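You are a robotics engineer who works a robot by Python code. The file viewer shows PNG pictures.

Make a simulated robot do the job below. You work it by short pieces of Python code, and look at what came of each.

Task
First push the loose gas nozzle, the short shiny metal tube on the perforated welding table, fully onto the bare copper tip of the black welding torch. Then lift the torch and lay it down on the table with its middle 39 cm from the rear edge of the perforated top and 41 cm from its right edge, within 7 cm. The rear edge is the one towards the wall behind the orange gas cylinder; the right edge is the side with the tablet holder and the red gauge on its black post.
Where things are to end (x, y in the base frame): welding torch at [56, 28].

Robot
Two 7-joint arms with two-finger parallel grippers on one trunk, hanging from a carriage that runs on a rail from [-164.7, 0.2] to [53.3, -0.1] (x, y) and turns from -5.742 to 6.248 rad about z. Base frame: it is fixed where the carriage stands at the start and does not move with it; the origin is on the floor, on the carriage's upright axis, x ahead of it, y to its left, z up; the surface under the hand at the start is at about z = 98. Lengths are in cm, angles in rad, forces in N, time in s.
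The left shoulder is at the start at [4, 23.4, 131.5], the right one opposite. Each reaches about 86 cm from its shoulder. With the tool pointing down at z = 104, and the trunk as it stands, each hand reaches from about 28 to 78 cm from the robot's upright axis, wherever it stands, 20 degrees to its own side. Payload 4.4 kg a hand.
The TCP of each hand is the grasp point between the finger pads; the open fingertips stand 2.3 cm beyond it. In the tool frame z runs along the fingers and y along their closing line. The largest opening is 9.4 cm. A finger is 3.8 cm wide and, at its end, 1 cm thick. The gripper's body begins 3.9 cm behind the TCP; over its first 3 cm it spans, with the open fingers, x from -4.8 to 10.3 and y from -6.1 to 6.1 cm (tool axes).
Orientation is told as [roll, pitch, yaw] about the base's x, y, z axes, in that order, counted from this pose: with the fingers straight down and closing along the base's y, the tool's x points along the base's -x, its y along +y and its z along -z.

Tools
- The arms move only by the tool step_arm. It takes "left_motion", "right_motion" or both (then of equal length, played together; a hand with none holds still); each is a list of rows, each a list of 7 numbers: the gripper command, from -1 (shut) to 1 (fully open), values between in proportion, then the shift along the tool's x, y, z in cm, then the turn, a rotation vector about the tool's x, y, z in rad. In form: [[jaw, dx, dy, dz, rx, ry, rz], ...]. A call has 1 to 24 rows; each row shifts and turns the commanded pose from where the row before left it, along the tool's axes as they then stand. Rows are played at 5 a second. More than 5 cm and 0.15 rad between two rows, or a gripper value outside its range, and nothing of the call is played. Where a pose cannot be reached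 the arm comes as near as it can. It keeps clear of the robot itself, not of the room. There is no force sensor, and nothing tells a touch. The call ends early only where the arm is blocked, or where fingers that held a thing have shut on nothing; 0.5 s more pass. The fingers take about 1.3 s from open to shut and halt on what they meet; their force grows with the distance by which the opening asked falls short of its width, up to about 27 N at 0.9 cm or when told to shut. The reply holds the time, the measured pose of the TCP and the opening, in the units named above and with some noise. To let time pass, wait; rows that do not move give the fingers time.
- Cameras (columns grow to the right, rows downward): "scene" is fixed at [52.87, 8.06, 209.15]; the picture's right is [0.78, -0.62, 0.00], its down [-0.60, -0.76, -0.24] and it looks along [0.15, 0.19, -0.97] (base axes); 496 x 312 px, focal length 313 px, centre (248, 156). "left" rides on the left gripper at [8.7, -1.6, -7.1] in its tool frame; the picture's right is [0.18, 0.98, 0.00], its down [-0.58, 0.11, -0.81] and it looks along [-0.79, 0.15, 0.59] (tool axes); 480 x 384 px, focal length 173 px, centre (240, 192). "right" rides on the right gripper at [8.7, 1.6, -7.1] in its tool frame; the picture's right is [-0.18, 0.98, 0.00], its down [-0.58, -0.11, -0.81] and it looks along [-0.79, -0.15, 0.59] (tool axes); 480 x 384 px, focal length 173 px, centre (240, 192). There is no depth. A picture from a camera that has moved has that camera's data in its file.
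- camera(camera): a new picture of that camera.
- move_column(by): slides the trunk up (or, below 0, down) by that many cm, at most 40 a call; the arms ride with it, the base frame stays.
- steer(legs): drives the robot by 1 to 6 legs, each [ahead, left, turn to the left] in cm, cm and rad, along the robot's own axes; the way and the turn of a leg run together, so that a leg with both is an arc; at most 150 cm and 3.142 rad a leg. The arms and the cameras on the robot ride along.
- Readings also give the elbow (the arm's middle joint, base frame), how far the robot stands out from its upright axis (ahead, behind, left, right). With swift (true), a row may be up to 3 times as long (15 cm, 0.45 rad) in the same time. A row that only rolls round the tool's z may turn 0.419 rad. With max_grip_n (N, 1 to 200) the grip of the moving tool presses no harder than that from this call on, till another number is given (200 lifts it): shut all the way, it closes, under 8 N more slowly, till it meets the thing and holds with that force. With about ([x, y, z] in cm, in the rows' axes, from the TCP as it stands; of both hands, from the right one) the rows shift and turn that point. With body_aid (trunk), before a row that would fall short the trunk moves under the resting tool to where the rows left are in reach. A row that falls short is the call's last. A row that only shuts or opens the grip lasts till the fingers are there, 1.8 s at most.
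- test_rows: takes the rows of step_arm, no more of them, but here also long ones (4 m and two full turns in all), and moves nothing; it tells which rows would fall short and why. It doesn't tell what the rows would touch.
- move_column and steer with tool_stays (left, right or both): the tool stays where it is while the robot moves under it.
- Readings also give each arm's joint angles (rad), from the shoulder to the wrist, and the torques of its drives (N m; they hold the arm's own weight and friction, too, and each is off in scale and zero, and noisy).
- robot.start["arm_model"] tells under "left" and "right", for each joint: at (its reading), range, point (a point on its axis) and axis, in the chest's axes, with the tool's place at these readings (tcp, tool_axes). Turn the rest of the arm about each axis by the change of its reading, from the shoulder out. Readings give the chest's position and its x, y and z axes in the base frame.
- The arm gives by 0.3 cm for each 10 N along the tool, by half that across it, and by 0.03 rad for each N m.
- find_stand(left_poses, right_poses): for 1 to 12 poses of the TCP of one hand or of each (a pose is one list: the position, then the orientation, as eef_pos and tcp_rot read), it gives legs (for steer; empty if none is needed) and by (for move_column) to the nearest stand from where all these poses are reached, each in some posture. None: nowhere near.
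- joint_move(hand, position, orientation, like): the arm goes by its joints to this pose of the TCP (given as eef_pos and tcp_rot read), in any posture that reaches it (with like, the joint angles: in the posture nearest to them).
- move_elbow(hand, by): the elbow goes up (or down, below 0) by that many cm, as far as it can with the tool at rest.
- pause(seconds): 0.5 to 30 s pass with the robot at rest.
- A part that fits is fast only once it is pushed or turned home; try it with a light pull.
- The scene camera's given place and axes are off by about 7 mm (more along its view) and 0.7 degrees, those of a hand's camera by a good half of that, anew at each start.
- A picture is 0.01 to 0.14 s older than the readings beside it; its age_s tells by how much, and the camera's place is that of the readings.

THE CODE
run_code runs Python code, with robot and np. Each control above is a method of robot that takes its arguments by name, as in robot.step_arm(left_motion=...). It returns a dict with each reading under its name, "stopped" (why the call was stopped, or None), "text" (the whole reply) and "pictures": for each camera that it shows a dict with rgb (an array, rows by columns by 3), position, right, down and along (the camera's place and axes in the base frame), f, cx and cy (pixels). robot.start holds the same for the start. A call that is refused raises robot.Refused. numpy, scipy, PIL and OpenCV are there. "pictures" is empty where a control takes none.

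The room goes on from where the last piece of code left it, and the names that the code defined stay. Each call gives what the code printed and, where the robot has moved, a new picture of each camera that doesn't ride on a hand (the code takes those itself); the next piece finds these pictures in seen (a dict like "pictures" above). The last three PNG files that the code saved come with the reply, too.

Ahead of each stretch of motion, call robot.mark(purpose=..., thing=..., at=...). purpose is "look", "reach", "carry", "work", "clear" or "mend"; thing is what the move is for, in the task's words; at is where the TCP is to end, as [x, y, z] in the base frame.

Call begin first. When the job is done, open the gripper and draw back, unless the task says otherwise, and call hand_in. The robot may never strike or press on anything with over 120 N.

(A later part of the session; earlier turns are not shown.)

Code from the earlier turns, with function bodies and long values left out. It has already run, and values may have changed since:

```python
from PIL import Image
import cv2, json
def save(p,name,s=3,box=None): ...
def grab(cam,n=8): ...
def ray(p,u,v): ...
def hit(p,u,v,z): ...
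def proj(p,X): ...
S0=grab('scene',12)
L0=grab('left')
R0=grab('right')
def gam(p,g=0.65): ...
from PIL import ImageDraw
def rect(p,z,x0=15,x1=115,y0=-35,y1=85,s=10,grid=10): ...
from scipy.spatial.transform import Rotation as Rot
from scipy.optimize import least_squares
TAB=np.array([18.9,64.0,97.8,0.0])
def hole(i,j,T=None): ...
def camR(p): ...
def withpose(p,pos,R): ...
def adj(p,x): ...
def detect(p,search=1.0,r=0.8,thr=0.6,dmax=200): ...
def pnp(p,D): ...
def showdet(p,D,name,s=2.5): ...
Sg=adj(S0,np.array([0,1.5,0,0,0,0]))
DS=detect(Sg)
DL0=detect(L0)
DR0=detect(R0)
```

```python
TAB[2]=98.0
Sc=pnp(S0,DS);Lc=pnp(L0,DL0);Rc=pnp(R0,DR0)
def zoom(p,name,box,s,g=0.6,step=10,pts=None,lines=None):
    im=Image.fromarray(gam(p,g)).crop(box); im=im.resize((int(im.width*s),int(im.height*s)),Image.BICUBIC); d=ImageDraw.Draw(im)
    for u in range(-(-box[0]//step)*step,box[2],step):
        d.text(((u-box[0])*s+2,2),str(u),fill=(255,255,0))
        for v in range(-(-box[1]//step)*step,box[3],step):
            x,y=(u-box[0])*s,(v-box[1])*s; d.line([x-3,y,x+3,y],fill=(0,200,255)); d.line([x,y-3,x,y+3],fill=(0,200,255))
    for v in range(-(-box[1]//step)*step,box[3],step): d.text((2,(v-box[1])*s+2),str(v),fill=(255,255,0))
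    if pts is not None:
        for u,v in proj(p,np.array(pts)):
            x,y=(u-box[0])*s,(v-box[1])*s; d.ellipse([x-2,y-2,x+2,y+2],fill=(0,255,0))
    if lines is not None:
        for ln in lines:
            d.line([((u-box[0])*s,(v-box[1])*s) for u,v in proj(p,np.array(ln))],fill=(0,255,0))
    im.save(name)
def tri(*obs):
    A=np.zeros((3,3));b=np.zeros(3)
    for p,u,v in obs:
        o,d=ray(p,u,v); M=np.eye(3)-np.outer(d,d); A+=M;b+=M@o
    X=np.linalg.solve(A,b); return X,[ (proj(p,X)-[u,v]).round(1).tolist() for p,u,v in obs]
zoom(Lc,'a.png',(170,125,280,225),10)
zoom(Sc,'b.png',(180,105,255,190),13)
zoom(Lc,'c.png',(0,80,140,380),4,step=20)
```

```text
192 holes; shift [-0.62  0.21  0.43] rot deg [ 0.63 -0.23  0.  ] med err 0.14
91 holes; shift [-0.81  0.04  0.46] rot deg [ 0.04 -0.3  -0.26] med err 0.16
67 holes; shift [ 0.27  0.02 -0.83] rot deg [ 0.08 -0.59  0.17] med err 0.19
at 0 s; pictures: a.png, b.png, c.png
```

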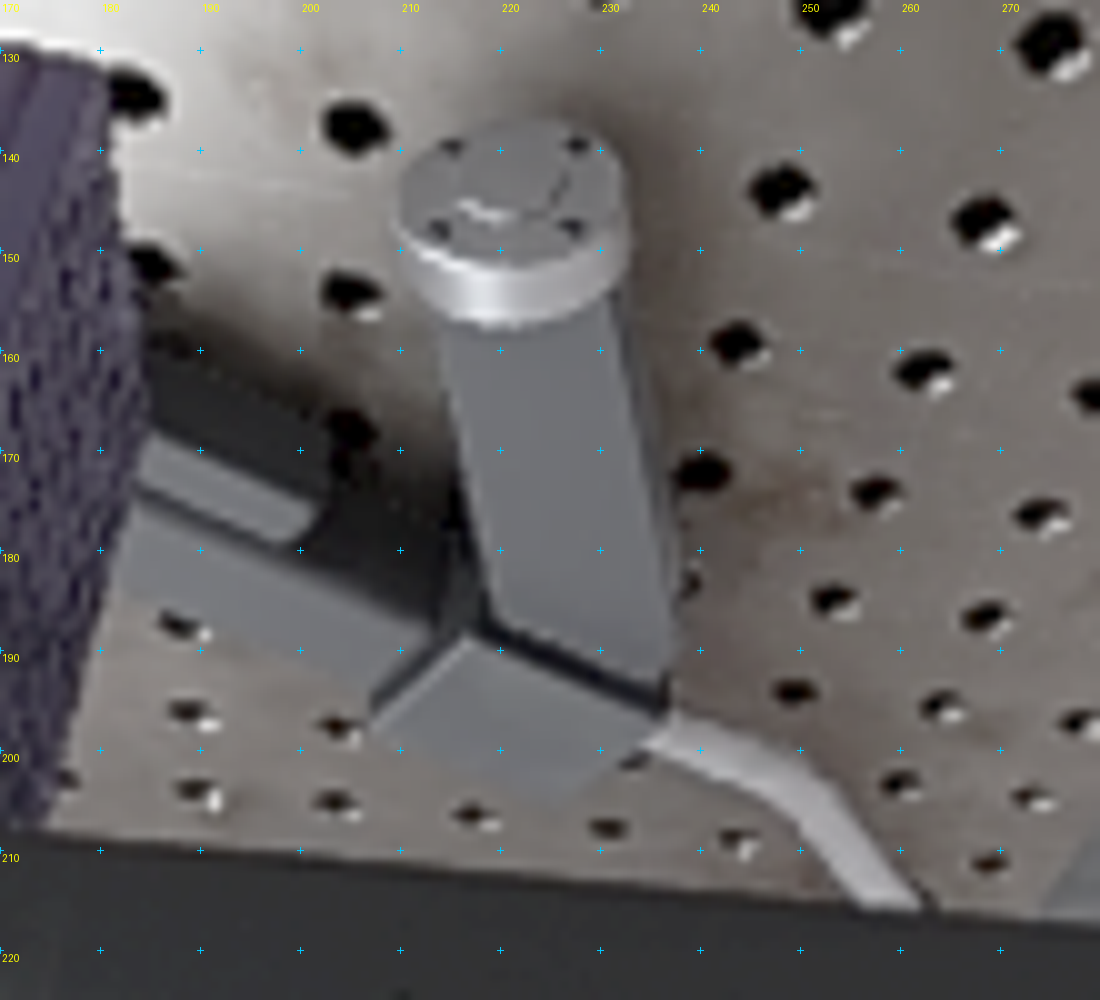

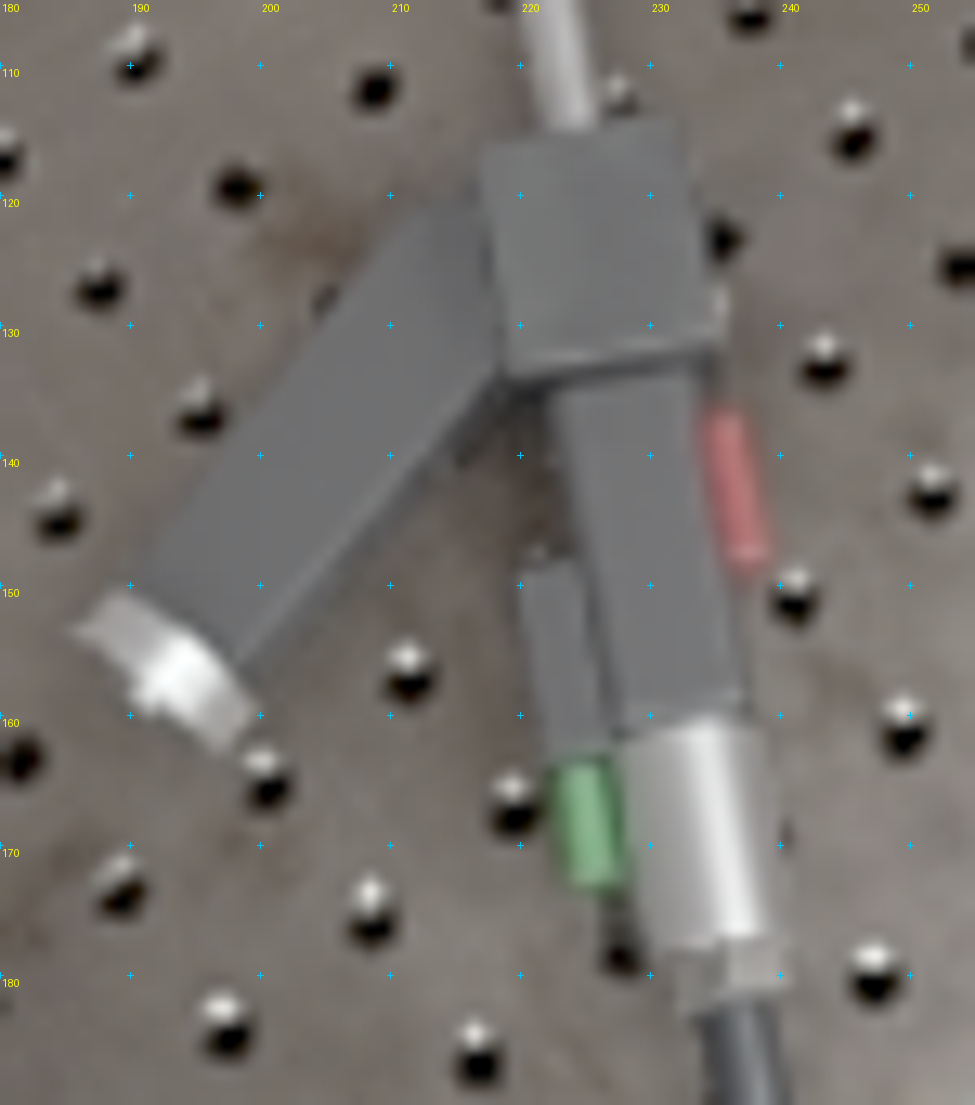

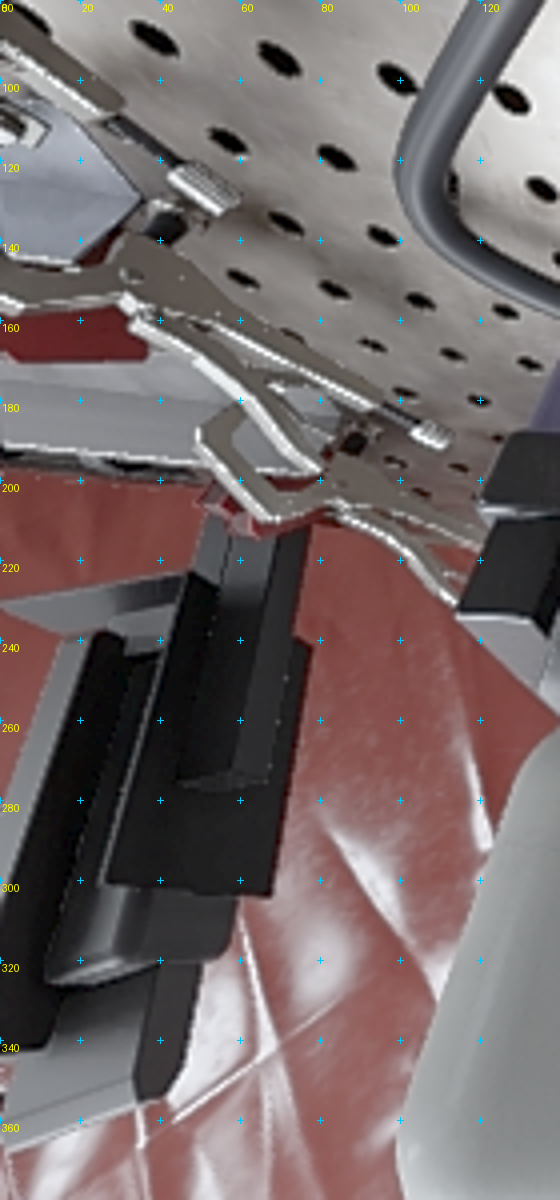

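```python
F={}
F['blk_rl']=tri((Lc,216.8,188.6),(Sc,219.0,133.7))
F['blk_rr']=tri((Lc,206.8,197.0),(Sc,235.0,131.2))
F['blk_fl']=tri((Lc,236.3,196.6),(Sc,217.0,116.5))
F['blk_fr']=tri((Lc,225.3,205.8),(Sc,232.0,114.0))
F['br_root_r']=tri((Lc,219.8,186.5),(Sc,218.6,132.5))
F['flange_c']=tri((Lc,221.2,143.8),(Sc,191.3,158.2))
F['flange_top_in']=tri((Lc,221,157.4),(Sc,194.8,153.4))
F['box_fl']=tri((Lc,202,175.8),(Sc,219.8,148.8))
F['clamp2_screw']=tri((Lc,108,189),(Sc,281.5,187),(Rc,319.5,82.5))
F['clamp2_handle']=tri((Lc,80,198),(Sc,279.5,198),(Rc,315,78))
F['clamp1_screw']=tri((Lc,51,127.5),(Sc,243.5,228))
F['clamp3_screw']=tri((Sc,323.5,153.5),(Rc,308,156))
F['clamp3_handle']=tri((Sc,325.7,160.5),(Rc,303,164))
F['trigger']=tri((Sc,236.7,142.5),(Rc,454,38))
for k,v in F.items(): print(k,*v)
print('nozzle base',hit(Sc,308.6,143.8,98))
nb=hit(Sc,308.6,143.8,98)
for h in (5,6,7,8): print(h,proj(Sc,nb+[0,0,h]))
for n,(u,v) in dict(tip=(236.3,54),brass0=(233.8,61),brass1=(231.7,68.5),seat1=(229.3,74),bend=(222,96),neck0=(224,115),rear=(236.5,181)).items(): print(n,hit(Sc,u,v,100.7))
zoom(Sc,'a.png',(360,115,480,245),7)
zoom(Rc,'b.png',(170,130,280,250),7)
zoom(Sc,'c.png',(210,45,255,105),16,step=5)
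```

```text
blk_rl [ 65.98  42.91 103.11] [[0.1, 0.1], [0.0, 0.1]]
blk_rr [ 71.14  40.27 102.69] [[-0.0, -0.0], [-0.0, -0.0]]
blk_fl [ 69.46  48.82 102.64] [[0.1, 0.0], [0.0, 0.0]]
blk_fr [ 74.26  46.07 103.18] [[-0.2, -0.1], [-0.1, -0.1]]
br_root_r [ 66.27  43.69 102.06] [[0.2, 0.1], [0.1, 0.2]]
flange_c [ 52.93  42.64 100.45] [[-0.1, -0.1], [-0.0, -0.1]]
flange_top_in [ 54.96  42.8  102.48] [[-0.6, -0.4], [-0.2, -0.4]]
box_fl [ 62.97  38.7  101.73] [[-0.1, -0.0], [-0.0, -0.1]]
clamp2_screw [ 71.05  14.12 103.37] [[0.3, -0.1], [0.1, 0.5], [0.4, 0.4]]
clamp2_handle [ 67.54  11.54 108.79] [[-0.7, -0.6], [0.6, -0.1], [1.4, -0.4]]
clamp1_screw [ 52.56  11.65 103.31] [[-0.6, -0.4], [0.1, -0.2]]
clamp3_screw [ 90.21  14.26 103.49] [[-0.3, -0.1], [-0.3, 0.2]]
clamp3_handle [ 87.3   11.59 108.89] [[0.1, 0.1], [0.2, -0.1]]
trigger [ 69.32  37.2  100.2 ] [[-0.2, 0.1], [-0.5, 0.6]]
nozzle base [90.38 20.71 98.  ]
5 [311.18 139.77]
6 [311.72 138.92]
7 [312.28 138.06]
8 [312.84 137.18]
tip [ 91.49  65.8  100.7 ]
brass0 [ 88.83  63.97 100.7 ]
brass1 [ 86.2  61.9 100.7]
seat1 [ 84.03  60.61 100.7 ]
bend [ 76.25  55.02 100.7 ]
neck0 [ 72.18  48.43 100.7 ]
rear [ 60.55  25.9  100.7 ]
at 0 s; pictures: a.png, b.png, c.png
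```

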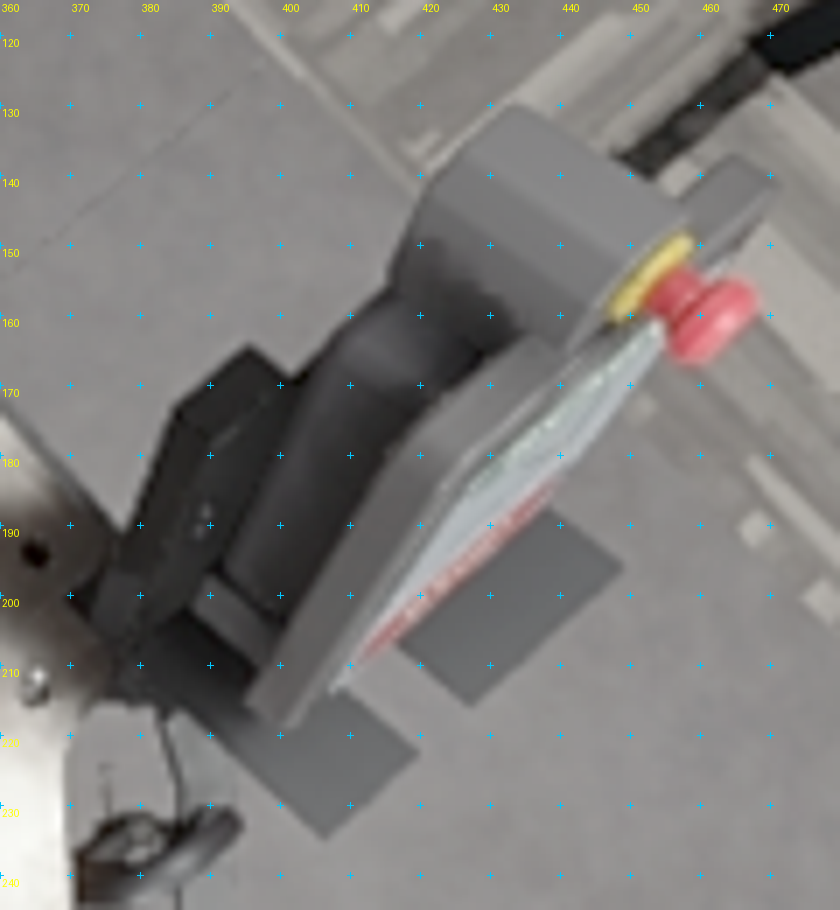

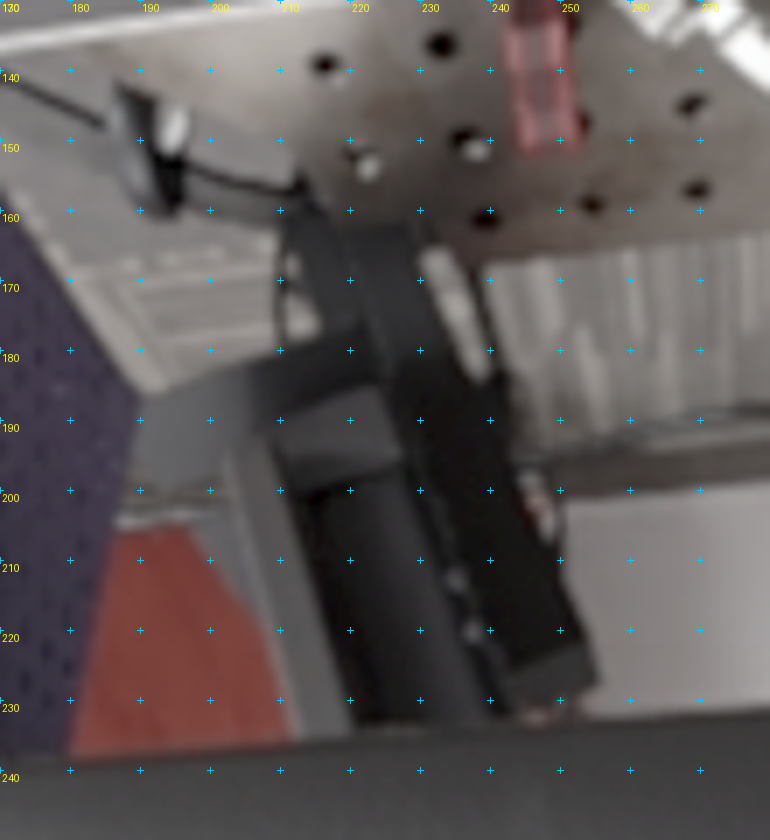

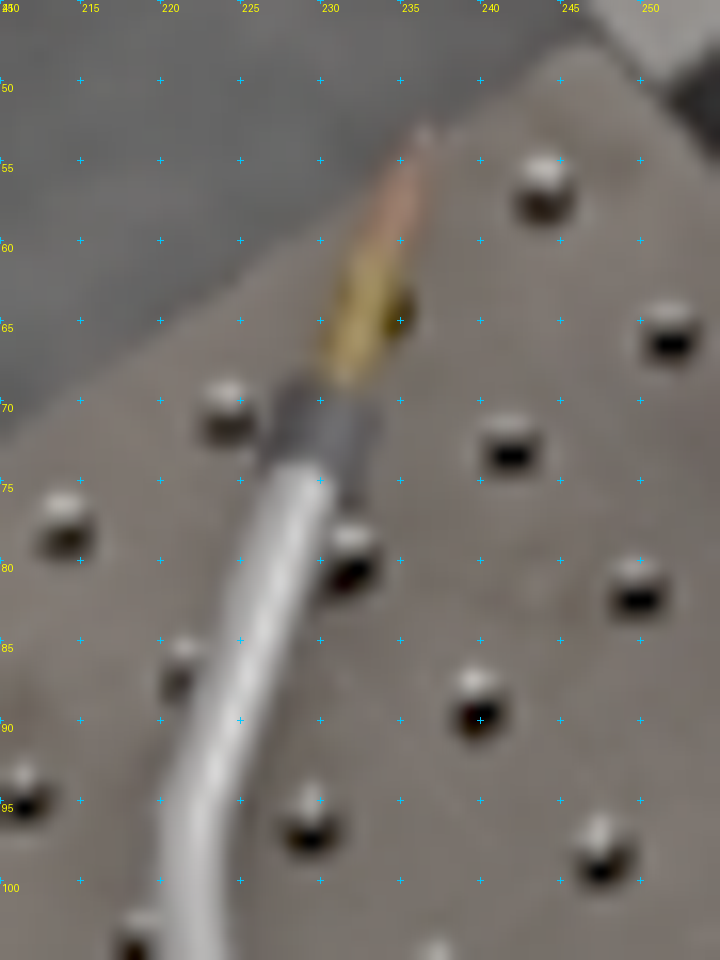

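```python
print('post top',tri((Sc,385,173),(Rc,253,222),(Lc,58,273)))
print('post top2',tri((Sc,395.5,164.5),(Rc,255.5,227.5),(Lc,67,276)))
print('pend low',tri((Sc,395,215.5),(Rc,208,192),(Lc,22,238)))
print('pend top',tri((Sc,433,130),(Lc,45,350)))
print('pend top',tri((Sc,421,141),(Lc,34,348)))
print('pend top',tri((Sc,420,173),(Lc,10,341)))
print('shelf',tri((Sc,406,234),(Rc,184,187),(Lc,0,231)))
for uv in [(213.5,157),(219.8,186.5),(231,157),(235.5,192)]: print('bracket',hit(Lc,*uv,102.1))
for uv in [(191,147),(212,121),(198,155.5),(218.6,132.5)]: print('bracketS',hit(Sc,*uv,102.1))
rect(Lc,102.1,48,82,22,56,30,5).save('a.png'); rect(Sc,102.1,48,82,22,56,30,5).save('b.png')
zoom(Sc,'c.png',(20,0,170,225),5,step=20)
```

```text
post top (array([ 94.42,  -2.31, 120.32]), [[0.5, -0.1], [1.0, -0.0], [-0.9, -0.3]])
post top2 (array([ 98.63,  -2.22, 120.24]), [[0.0, -0.5], [0.6, 0.7], [-0.8, -0.9]])
pend low (array([ 91.32, -14.77, 111.4 ]), [[-0.3, 0.3], [-0.3, 0.3], [0.8, 0.0]])
pend top (array([101.98,   0.35, 138.74]), [[-0.0, -0.2], [-0.2, -0.0]])
pend top (array([ 98.13,  -0.04, 137.95]), [[0.1, 0.6], [0.7, 0.1]])
pend top (array([ 94.03,  -4.85, 136.01]), [[-0.5, -3.9], [-5.0, -0.5]])
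shelf (array([ 90.57, -21.51, 109.61]), [[-0.0, 1.0], [1.5, 1.4], [-0.4, -0.9]])
bracket [ 55.59  41.28 102.1 ]
bracket [ 66.19  43.63 102.1 ]
bracket [ 54.88  45.16 102.1 ]
bracket [ 67.95  48.31 102.1 ]
bracketS [ 55.25  45.52 102.1 ]
bracketS [ 67.06  48.78 102.1 ]
bracketS [ 55.36  41.42 102.1 ]
bracketS [ 66.28  43.74 102.1 ]
at 0 s; pictures: a.png, b.png, c.png
```

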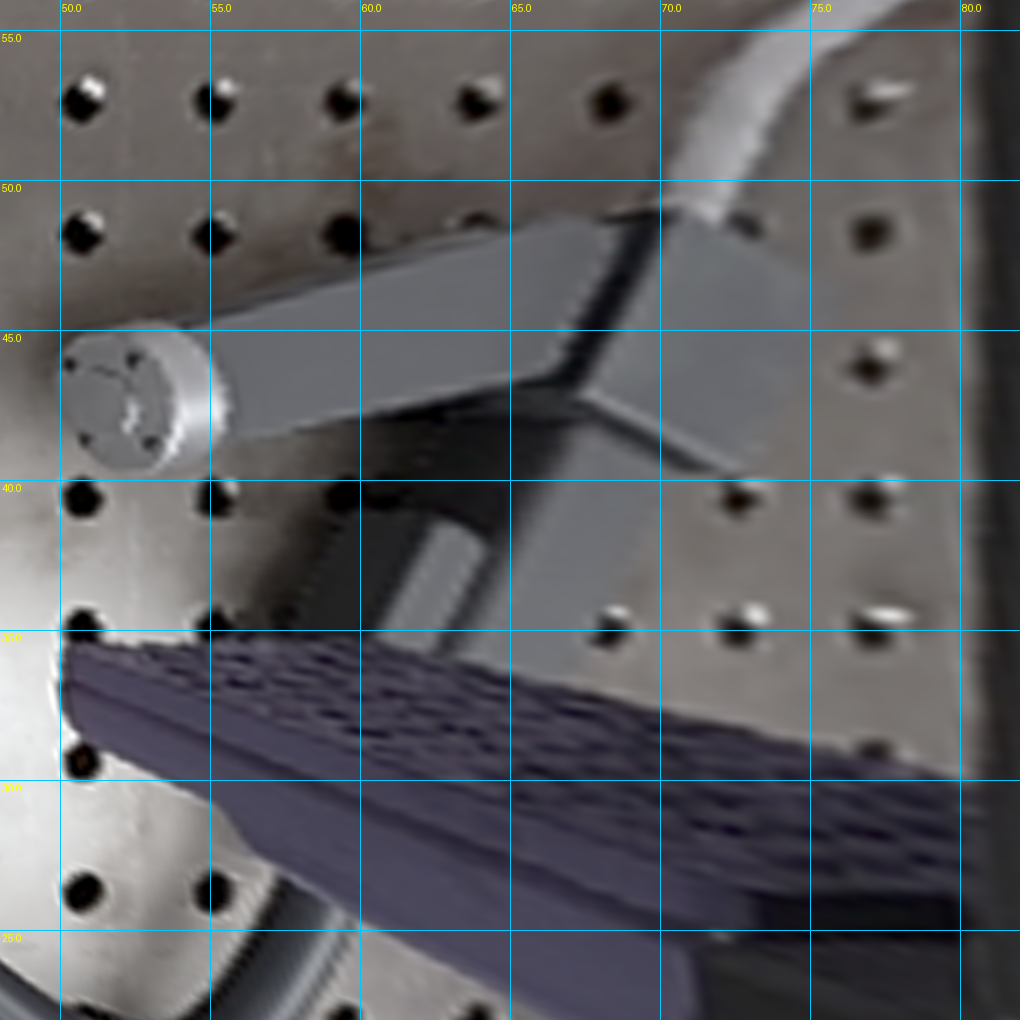

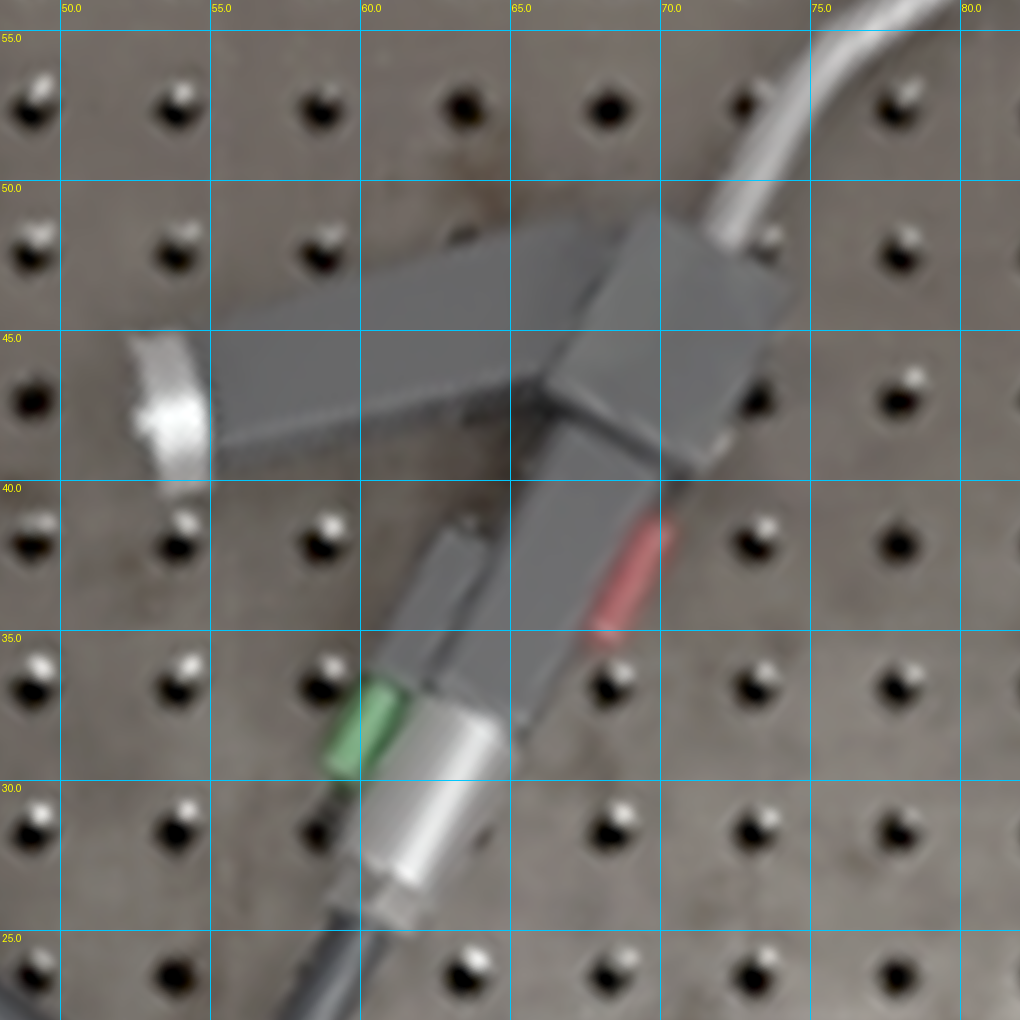

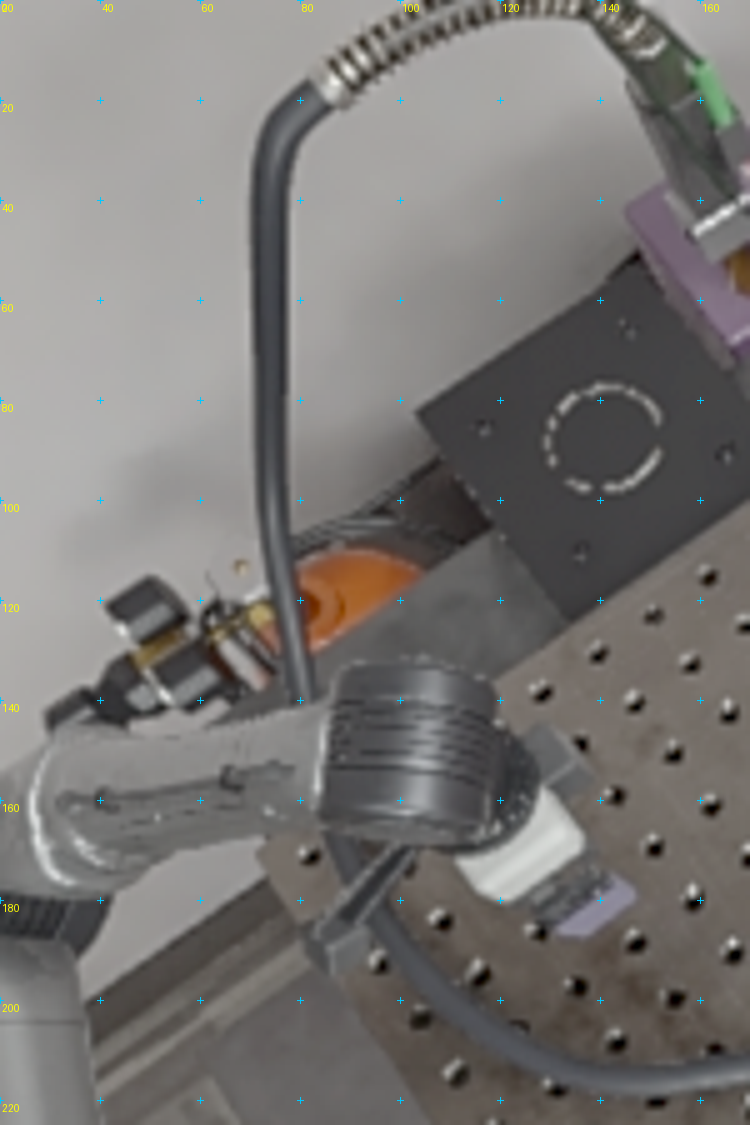

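```python
AM=robot.start['arm_model']
R00=np.diag([-1.,1,-1])
def Rof(rpy): return Rot.from_euler('xyz',rpy).as_matrix()@R00
def rpyof(R): return Rot.from_matrix(R@R00.T).as_euler('xyz')
def Rz(a): return Rot.from_euler('z',a).as_matrix()
def fk(h,q):
    m=AM[h]; R=np.eye(3); t=np.zeros(3); pts=[]
    for k in range(7):
        a=np.array(m['axis'][k]);a=a/np.linalg.norm(a);p=np.array(m['point'][k]); pts.append(R@p+t)
        Rk=Rot.from_rotvec(a*(q[k]-m['at'][k])).as_matrix()
        t=t+R@(p-Rk@p); R=R@Rk
    return R@np.array(m['tcp'])+t,R@np.array(m['tool_axes']).T,np.array(pts)
def ik(h,P,R,q0,st):
    C=np.array([st[0],0,st[2]]);Rc_=Rz(st[1]); Pl=Rc_.T@(np.array(P)-C);Rl=Rc_.T@R; rg=np.array(AM[h]['range'])
    def f(q):
        p,r,_=fk(h,q); return np.r_[p-Pl,30*Rot.from_matrix(r@Rl.T).as_rotvec(),0.3*(q-q0)]
    r=least_squares(f,np.clip(q0,rg[:,0]+1e-3,rg[:,1]-1e-3),bounds=(rg[:,0],rg[:,1]))
    return r.x,np.linalg.norm(r.fun[:6]),fk(h,r.x)[2]@Rc_.T+C
def boxd(P,lo,hi): return np.linalg.norm(np.maximum(0,np.maximum(np.array(lo)-P,P-np.array(hi))),axis=-1)
def tabd(pts):
    L=np.concatenate([np.linspace(pts[a],pts[b],12) for a,b in((1,3),(3,4),(4,5),(5,6))])
    return min(boxd(L,(93,-14,98),(115,1,140)).min(),boxd(L,(90,-23,98),(115,-5,138)).min())
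rad=np.radians
st=(21,rad(38),131.6)
plan={'left':[((61.5,44.7,110),(0,0,13.6)),((61.5,44.7,101),(0,0,13.6)),((58,44,110),(0,-5,0)),((43,40,109),(0,-25,-46)),((46,38,116),(0,-10,-38)),((50,33,101),(0,0,-30))],
'right':[((90.4,20.7,115),(0,0,-35)),((90.4,20.7,102.5),(0,0,-35)),((88,21,118),(0,20,-30)),((78.3,24,126),(0,66,-24)),((70.5,27.5,122.2),(0,66,-24)),((78,10,135),(0,20,-24))]}
for h in plan:
    q=np.array(robot.start[h+'_joint angles']); P=np.array(robot.start[h+'_eef_pos']);E=np.zeros(3)
    for s in np.linspace(0,1,6)[1:]: q,e,pts=ik(h,P,R00,q,(st[0]*s,st[1]*s,st[2]))
    print(h,'stand',q,round(e,2),pts[3],tabd(pts).round(1))
    for P1,E1 in plan[h]:
        for s in np.linspace(0,1,5)[1:]: q,e,pts=ik(h,P+(np.array(P1)-P)*s,Rof(E+(rad(E1)-E)*s),q,st)
        P=np.array(P1,float);E=rad(E1); print(P1,q,round(e,2),'elb',pts[3],'wr',pts[5],tabd(pts).round(1))
r=robot.find_stand(left_poses=[list(p)+list(rad(e)) for p,e in plan['left']],right_poses=[list(p)+list(rad(e)) for p,e in plan['right']]); print(r['text'])
```

```text
left stand [ 1.26  0.91 -0.92  2.22  1.67 -2.01  0.6 ] 0.0 [ 11.67  58.02 125.87] 70.1
(61.5, 44.7, 110) [ 1.23  0.38 -1.18  1.42  1.22 -1.77  0.52] 0.0 elb [ 29.83  50.81 120.87] wr [ 61.51  44.7  126.2 ] 53.9
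(61.5, 44.7, 101) [ 1.12  0.36 -1.24  1.34  1.13 -1.62  0.47] 0.0 elb [ 29.17  49.51 116.87] wr [ 61.51  44.7  117.2 ] 53.9
(58, 44, 110) [ 1.2   0.5  -1.18  1.64  1.22 -1.7   0.37] 0.0 elb [ 25.72  52.97 120.19] wr [ 56.6   44.   126.14] 56.0
(43, 40, 109) [ 0.96  0.95 -1.08  2.18  1.43 -1.33 -0.36] 0.0 elb [  7.95  56.32 119.08] wr [ 38.25  44.92 123.69] 67.9
(46, 38, 116) [ 1.22  0.75 -1.13  2.15  1.45 -1.7   0.  ] 0.0 elb [ 17.38  56.61 122.64] wr [ 43.79  39.73 131.96] 61.7
(50, 33, 101) [ 1.05  0.52 -1.37  1.96  1.13 -1.67  0.18] 0.0 elb [ 23.41  51.92 115.33] wr [ 50.01  32.99 117.2 ] 53.6
right stand [ 1.86  1.07 -1.23  2.33 -1.04  1.89 -1.11] 0.0 [ 73.23 -28.84 138.4 ] 17.6
(90.4, 20.7, 115) [ 1.54  0.54 -1.51  1.07 -1.62  1.59 -1.34] 0.0 elb [ 75.35  -8.33 130.61] wr [ 90.4  20.7 131.2] 9.4
(90.4, 20.7, 102.5) [ 1.36  0.5  -1.55  0.98 -1.68  1.4  -1.38] 0.0 elb [ 74.42  -7.24 124.51] wr [ 90.4  20.7 118.7] 10.3
(88, 21, 118) [ 1.5   0.57 -1.36  1.02 -1.36  1.66 -1.48] 0.0 elb [ 75.52  -9.34 129.95] wr [ 92.8   18.23 133.22] 7.9
(78.3, 24, 126) [ 1.35  0.55 -1.07  1.09 -0.76  1.7  -1.36] 0.0 elb [ 75.08  -9.27 125.77] wr [ 91.82  17.98 132.59] 8.5
(70.5, 27.5, 122.2) [ 1.26  0.53 -1.09  1.33 -0.8   1.48 -1.28] 0.0 elb [ 74.39  -9.14 122.52] wr [ 84.02  21.48 128.79] 11.8
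(78, 10, 135) [ 1.67  0.86 -1.18  1.58 -1.13  1.92 -1.16] 0.0 elb [ 75.69 -20.48 135.44] wr [ 83.06   7.75 150.22] 10.1
legs: [[37.62, -0.05, 0.0], [0.0, 0.0, 1.047]]
by: 0.0
at 0 s; pictures: scene
```

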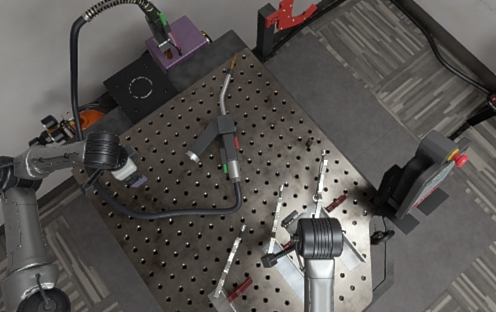

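```python
robot.mark(purpose='reach',thing='gas nozzle',at=[90.4,20.7,102.5])
r=robot.steer(legs=[[18.96,-7.85,0.785]],tool_stays='both'); print(r['text'])
```

```text
time_s: 6.9
left_eef_pos: [37.87, 43.67, 123.84]
left_tcp_rot: [0.001, 0.0, -0.003]
left_gripper_width: 9.4
left_joint angles: [1.321, 0.728, -0.995, 2.1, 1.611, -2.014, 0.541]
left_joint torques: [21.16, 1.96, 6.0, 0.3, 0.03, -0.08, -0.03]
left_elbow: [10.95, 56.13, 125.82]
right_eef_pos: [62.33, -0.5, 133.7]
right_tcp_rot: [0.003, -0.002, -0.001]
right_gripper_width: 9.42
right_joint angles: [1.819, 1.225, -1.14, 2.379, -1.004, 1.943, -1.079]
right_joint torques: [10.84, -1.22, 4.25, -2.14, 0.09, 0.17, -0.01]
right_elbow: [73.95, -28.05, 136.46]
trunk travel left (down, up): [-45.2, 31.8]
robot x, y, heading: [20.52, 0.19, 0.784]
stands out: [49.1, 9.4, 54.4, 65.0]
chest position: [20.22, -0.03, 131.44]
chest axes: [[0.7096, 0.7046, 0.0001], [-0.7046, 0.7096, 0.0002], [0.0, -0.0002, 1.0]]
at 7 s; pictures: scene
```

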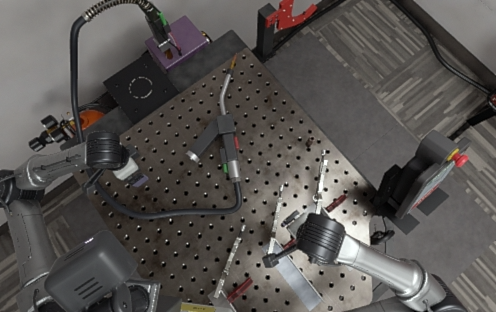

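```python
from scipy.interpolate import CubicSpline, PchipInterpolator
from scipy.spatial.transform import RotationSpline, Slerp
def state(n=8):
    rs=[robot.camera(camera='scene') for i in range(n)]; o={}
    for h in ('left','right'):
        o[h]=(np.mean([r[h+'_eef_pos'] for r in rs],0),Rot.from_matrix([Rof(r[h+'_tcp_rot']) for r in rs]).mean().as_matrix())
        o[h+'_w']=np.mean([r[h+'_gripper_width'] for r in rs]); o[h+'_q']=np.mean([r[h+'_joint angles'] for r in rs],0); o[h+'_t']=np.mean([r[h+'_joint torques'] for r in rs],0)
    o['chest']=np.mean([r['chest position'] for r in rs],0); o['axes']=np.mean([r['chest axes'] for r in rs],0)
    return o
print(robot.camera(camera='scene').keys())
jaw=lambda w:float(np.clip(2*w/9.4-1,-1,1))
def bez(C,s):
    C=[np.array(c,float) for c in C]
    while len(C)>1: C=[a+(b-a)*s for a,b in zip(C[:-1],C[1:])]
    return C[0]
def rows(start,ctrl,R1,n,j0,j1=None,rot=(0,1)):
    """Bezier path from start through control points, eased; turn spread over the part rot of the way"""
    P0,R0=start; j1=j0 if j1 is None else j1; rv=Rot.from_matrix(R0.T@R1).as_rotvec(); out=[];P,R=P0,R0
    for k in range(1,n+1):
        t=k/n; s=0.3*t+0.7*(3*t*t-2*t**3); u=np.clip((t-rot[0])/(rot[1]-rot[0]),0,1); u=0.3*u+0.7*(3*u*u-2*u**3)
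        Pn=bez([P0]+list(ctrl),s); Rn=R0@Rot.from_rotvec(rv*u).as_matrix()
        out.append([float(j0+(j1-j0)*min(1,t*1.3))]+list(map(float,R.T@(Pn-P)))+list(map(float,Rot.from_matrix(R.T@Rn).as_rotvec()))); P,R=Pn,Rn
    return out
def pose(r,h): return np.array(r[h+'_eef_pos']),Rof(r[h+'_tcp_rot'])
VIEWS=[]
L1=grab('left');R1=grab('right')
DL1=detect(adj(L1,np.array([-.8,0,.46,0,-.005,-.0045])));L1c=pnp(L1,DL1)
DR1=detect(R1);R1c=pnp(R1,DR1)
ml=rows(pose(r,'left'),[(59,44.6,120),(61.3,44.7,109)],Rof([0,0,rad(13.6)]),16,1,jaw(6.8))
mr=rows(pose(r,'right'),[(86,21,131),(90.0,20.8,113)],Rof([0,0,rad(-38)]),16,1,jaw(4.8))
print(np.abs(ml).max(0),np.abs(mr).max(0))
print(robot.test_rows(left_motion=ml,right_motion=mr)['text'])
```

```text
dict_keys(['stopped', 'text', 'taken', 'pictures'])
90 holes; shift [-0.68 -0.09  0.6 ] rot deg [ 0.06 -0.17 -0.18] med err 0.14
64 holes; shift [ 0.33 -0.2  -0.66] rot deg [ 0.29 -0.28  0.22] med err 0.21
[0.96 2.44 0.14 1.38 0.   0.   0.02] [0.92 2.46 2.79 2.1  0.   0.   0.06]
every row is in reach
at 7 s; pictures: scene
```

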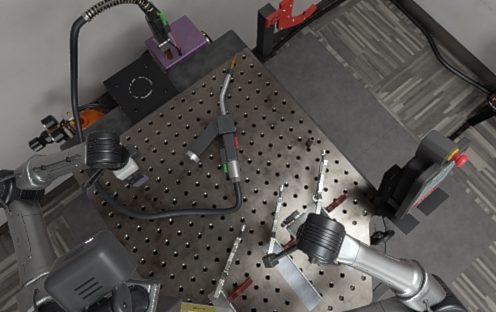

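```python
r1=r
robot.mark(purpose='reach',thing='gas nozzle and welding torch',at=[90.0,20.8,113])
r=robot.step_arm(left_motion=ml,right_motion=mr); print(r['text']); r2=r
L2=grab('left',12);R2=grab('right',12)
def cal(p,prev,prevc,**k):
    # carry the last mount correction over, then fit to the holes
    Rp=Rot.from_matrix(camR(prev)).as_matrix(); Rn=Rot.from_matrix(camR(p)).as_matrix()
    g=withpose(p,p['position']+Rn@Rp.T@(prevc['position']-prev['position']),Rn@Rp.T@camR(prevc))
    D=detect(g,**k); c=pnp(p,D); D=detect(c,search=0.4,**k); return pnp(p,D),D
L2c,DL2=cal(L2,L1,L1c);R2c,DR2=cal(R2,R1,R1c)
showdet(L2,DL2,'a.png');showdet(R2,DR2,'b.png')
```

```text
time_s: 10.5
left_eef_pos: [61.31, 44.89, 108.97]
left_tcp_rot: [0.002, 0.003, 0.236]
left_gripper_width: 6.85
left_joint angles: [1.405, 0.225, -1.477, 1.239, 1.4, -1.576, 0.461]
left_joint torques: [27.74, -0.1, 6.76, 2.7, -0.01, -0.06, 0.07]
left_elbow: [28.82, 49.01, 125.64]
right_eef_pos: [89.95, 20.72, 113.1]
right_tcp_rot: [0.0, 0.002, -0.663]
right_gripper_width: 4.93
right_joint angles: [1.504, 0.738, -1.515, 1.21, -1.618, 1.564, -1.227]
right_joint torques: [24.78, 2.67, 7.18, 2.51, -0.01, 0.03, 0.01]
right_elbow: [77.13, -9.04, 129.68]
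left joints allow a turn about the tool's z of: [3.316, -2.793]
right joints allow a turn about the tool's z of: [4.189, -1.745]
trunk travel left (down, up): [-45.2, 31.8]
robot x, y, heading: [20.52, 0.18, 0.784]
stands out: [69.4, 9.4, 36.1, 53.2]
chest position: [20.22, -0.05, 131.43]
chest axes: [[0.7096, 0.7046, 0.0], [-0.7046, 0.7096, 0.0001], [0.0001, -0.0001, 1.0]]
36 holes; shift [-0.65 -0.04  0.76] rot deg [ 0.02 -0.06 -0.13] med err 0.2
36 holes; shift [-0.62 -0.04  0.77] rot deg [ 0.   -0.05 -0.12] med err 0.14
20 holes; shift [-0.3  -0.14 -0.66] rot deg [ 0.03 -0.69  0.53] med err 0.2
18 holes; shift [-0.09 -0.12 -0.69] rot deg [-0.04 -0.27  0.31] med err 0.14
at 10 s; pictures: scene, a.png, b.png
```

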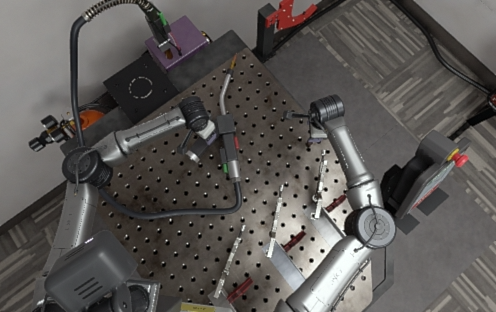

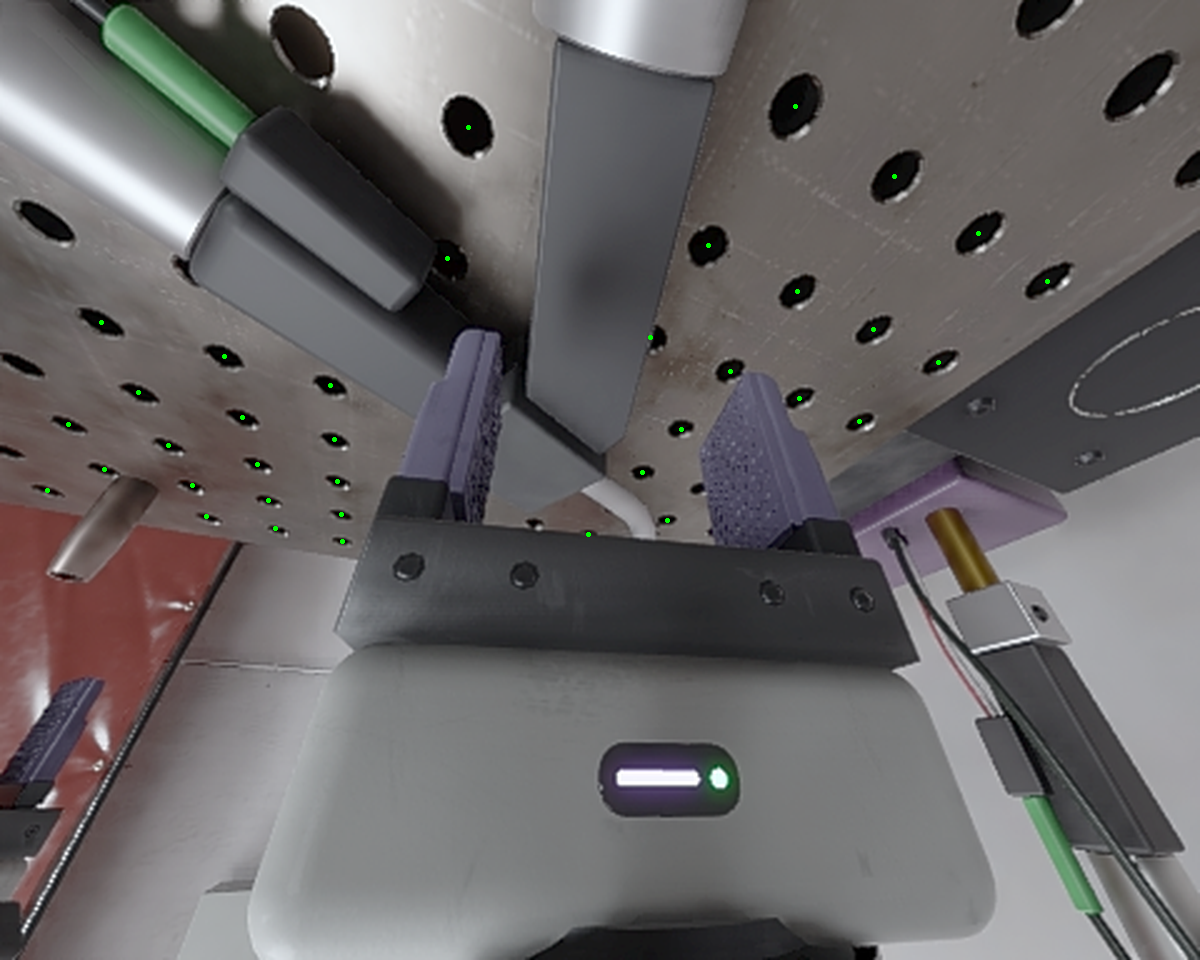

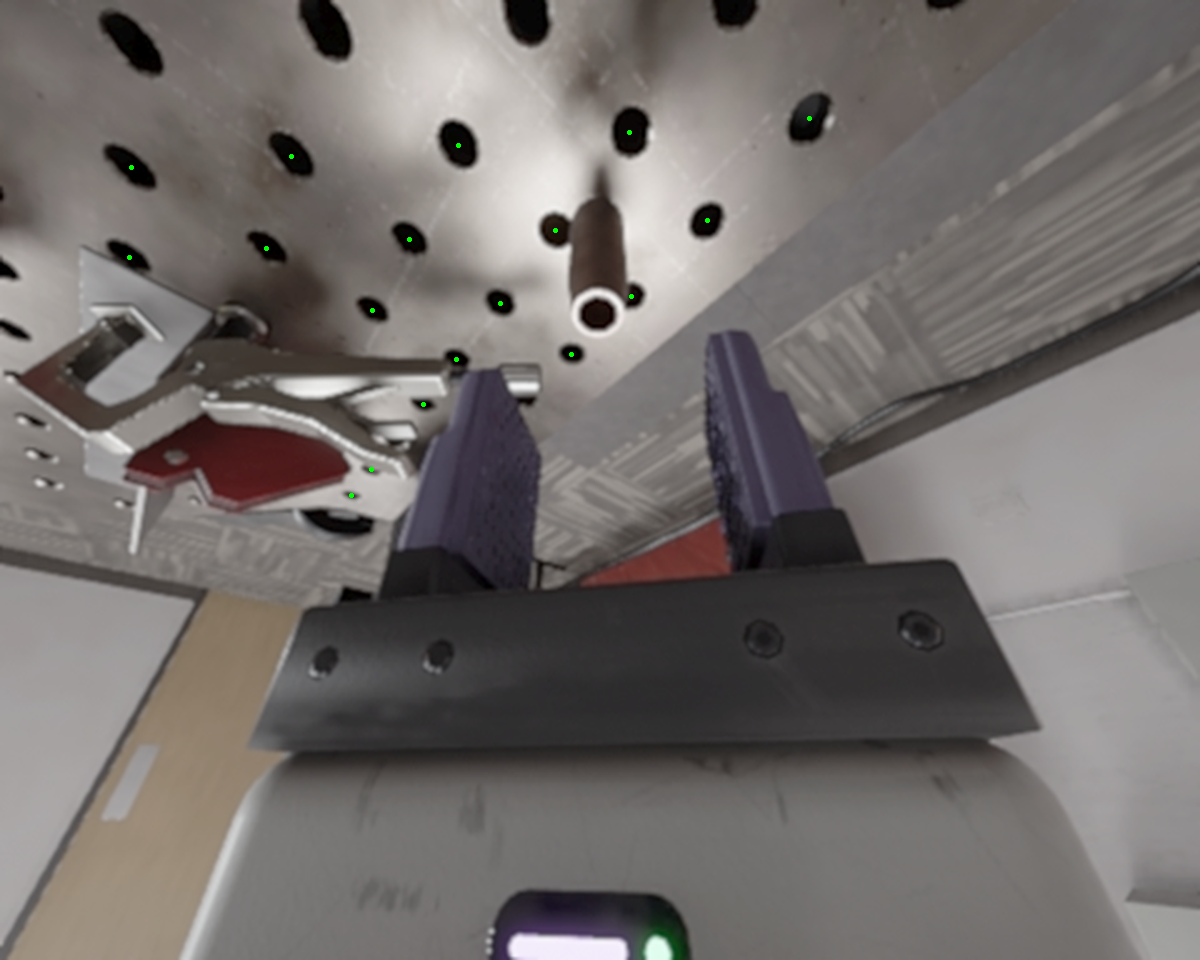

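```python
zoom(R2c,'a.png',(150,70,320,200),7)
zoom(L2c,'b.png',(160,115,340,225),7)
zoom(L2c,'c.png',(0,175,90,325),7)
```

```text
at 10 s; pictures: a.png, b.png, c.png
```

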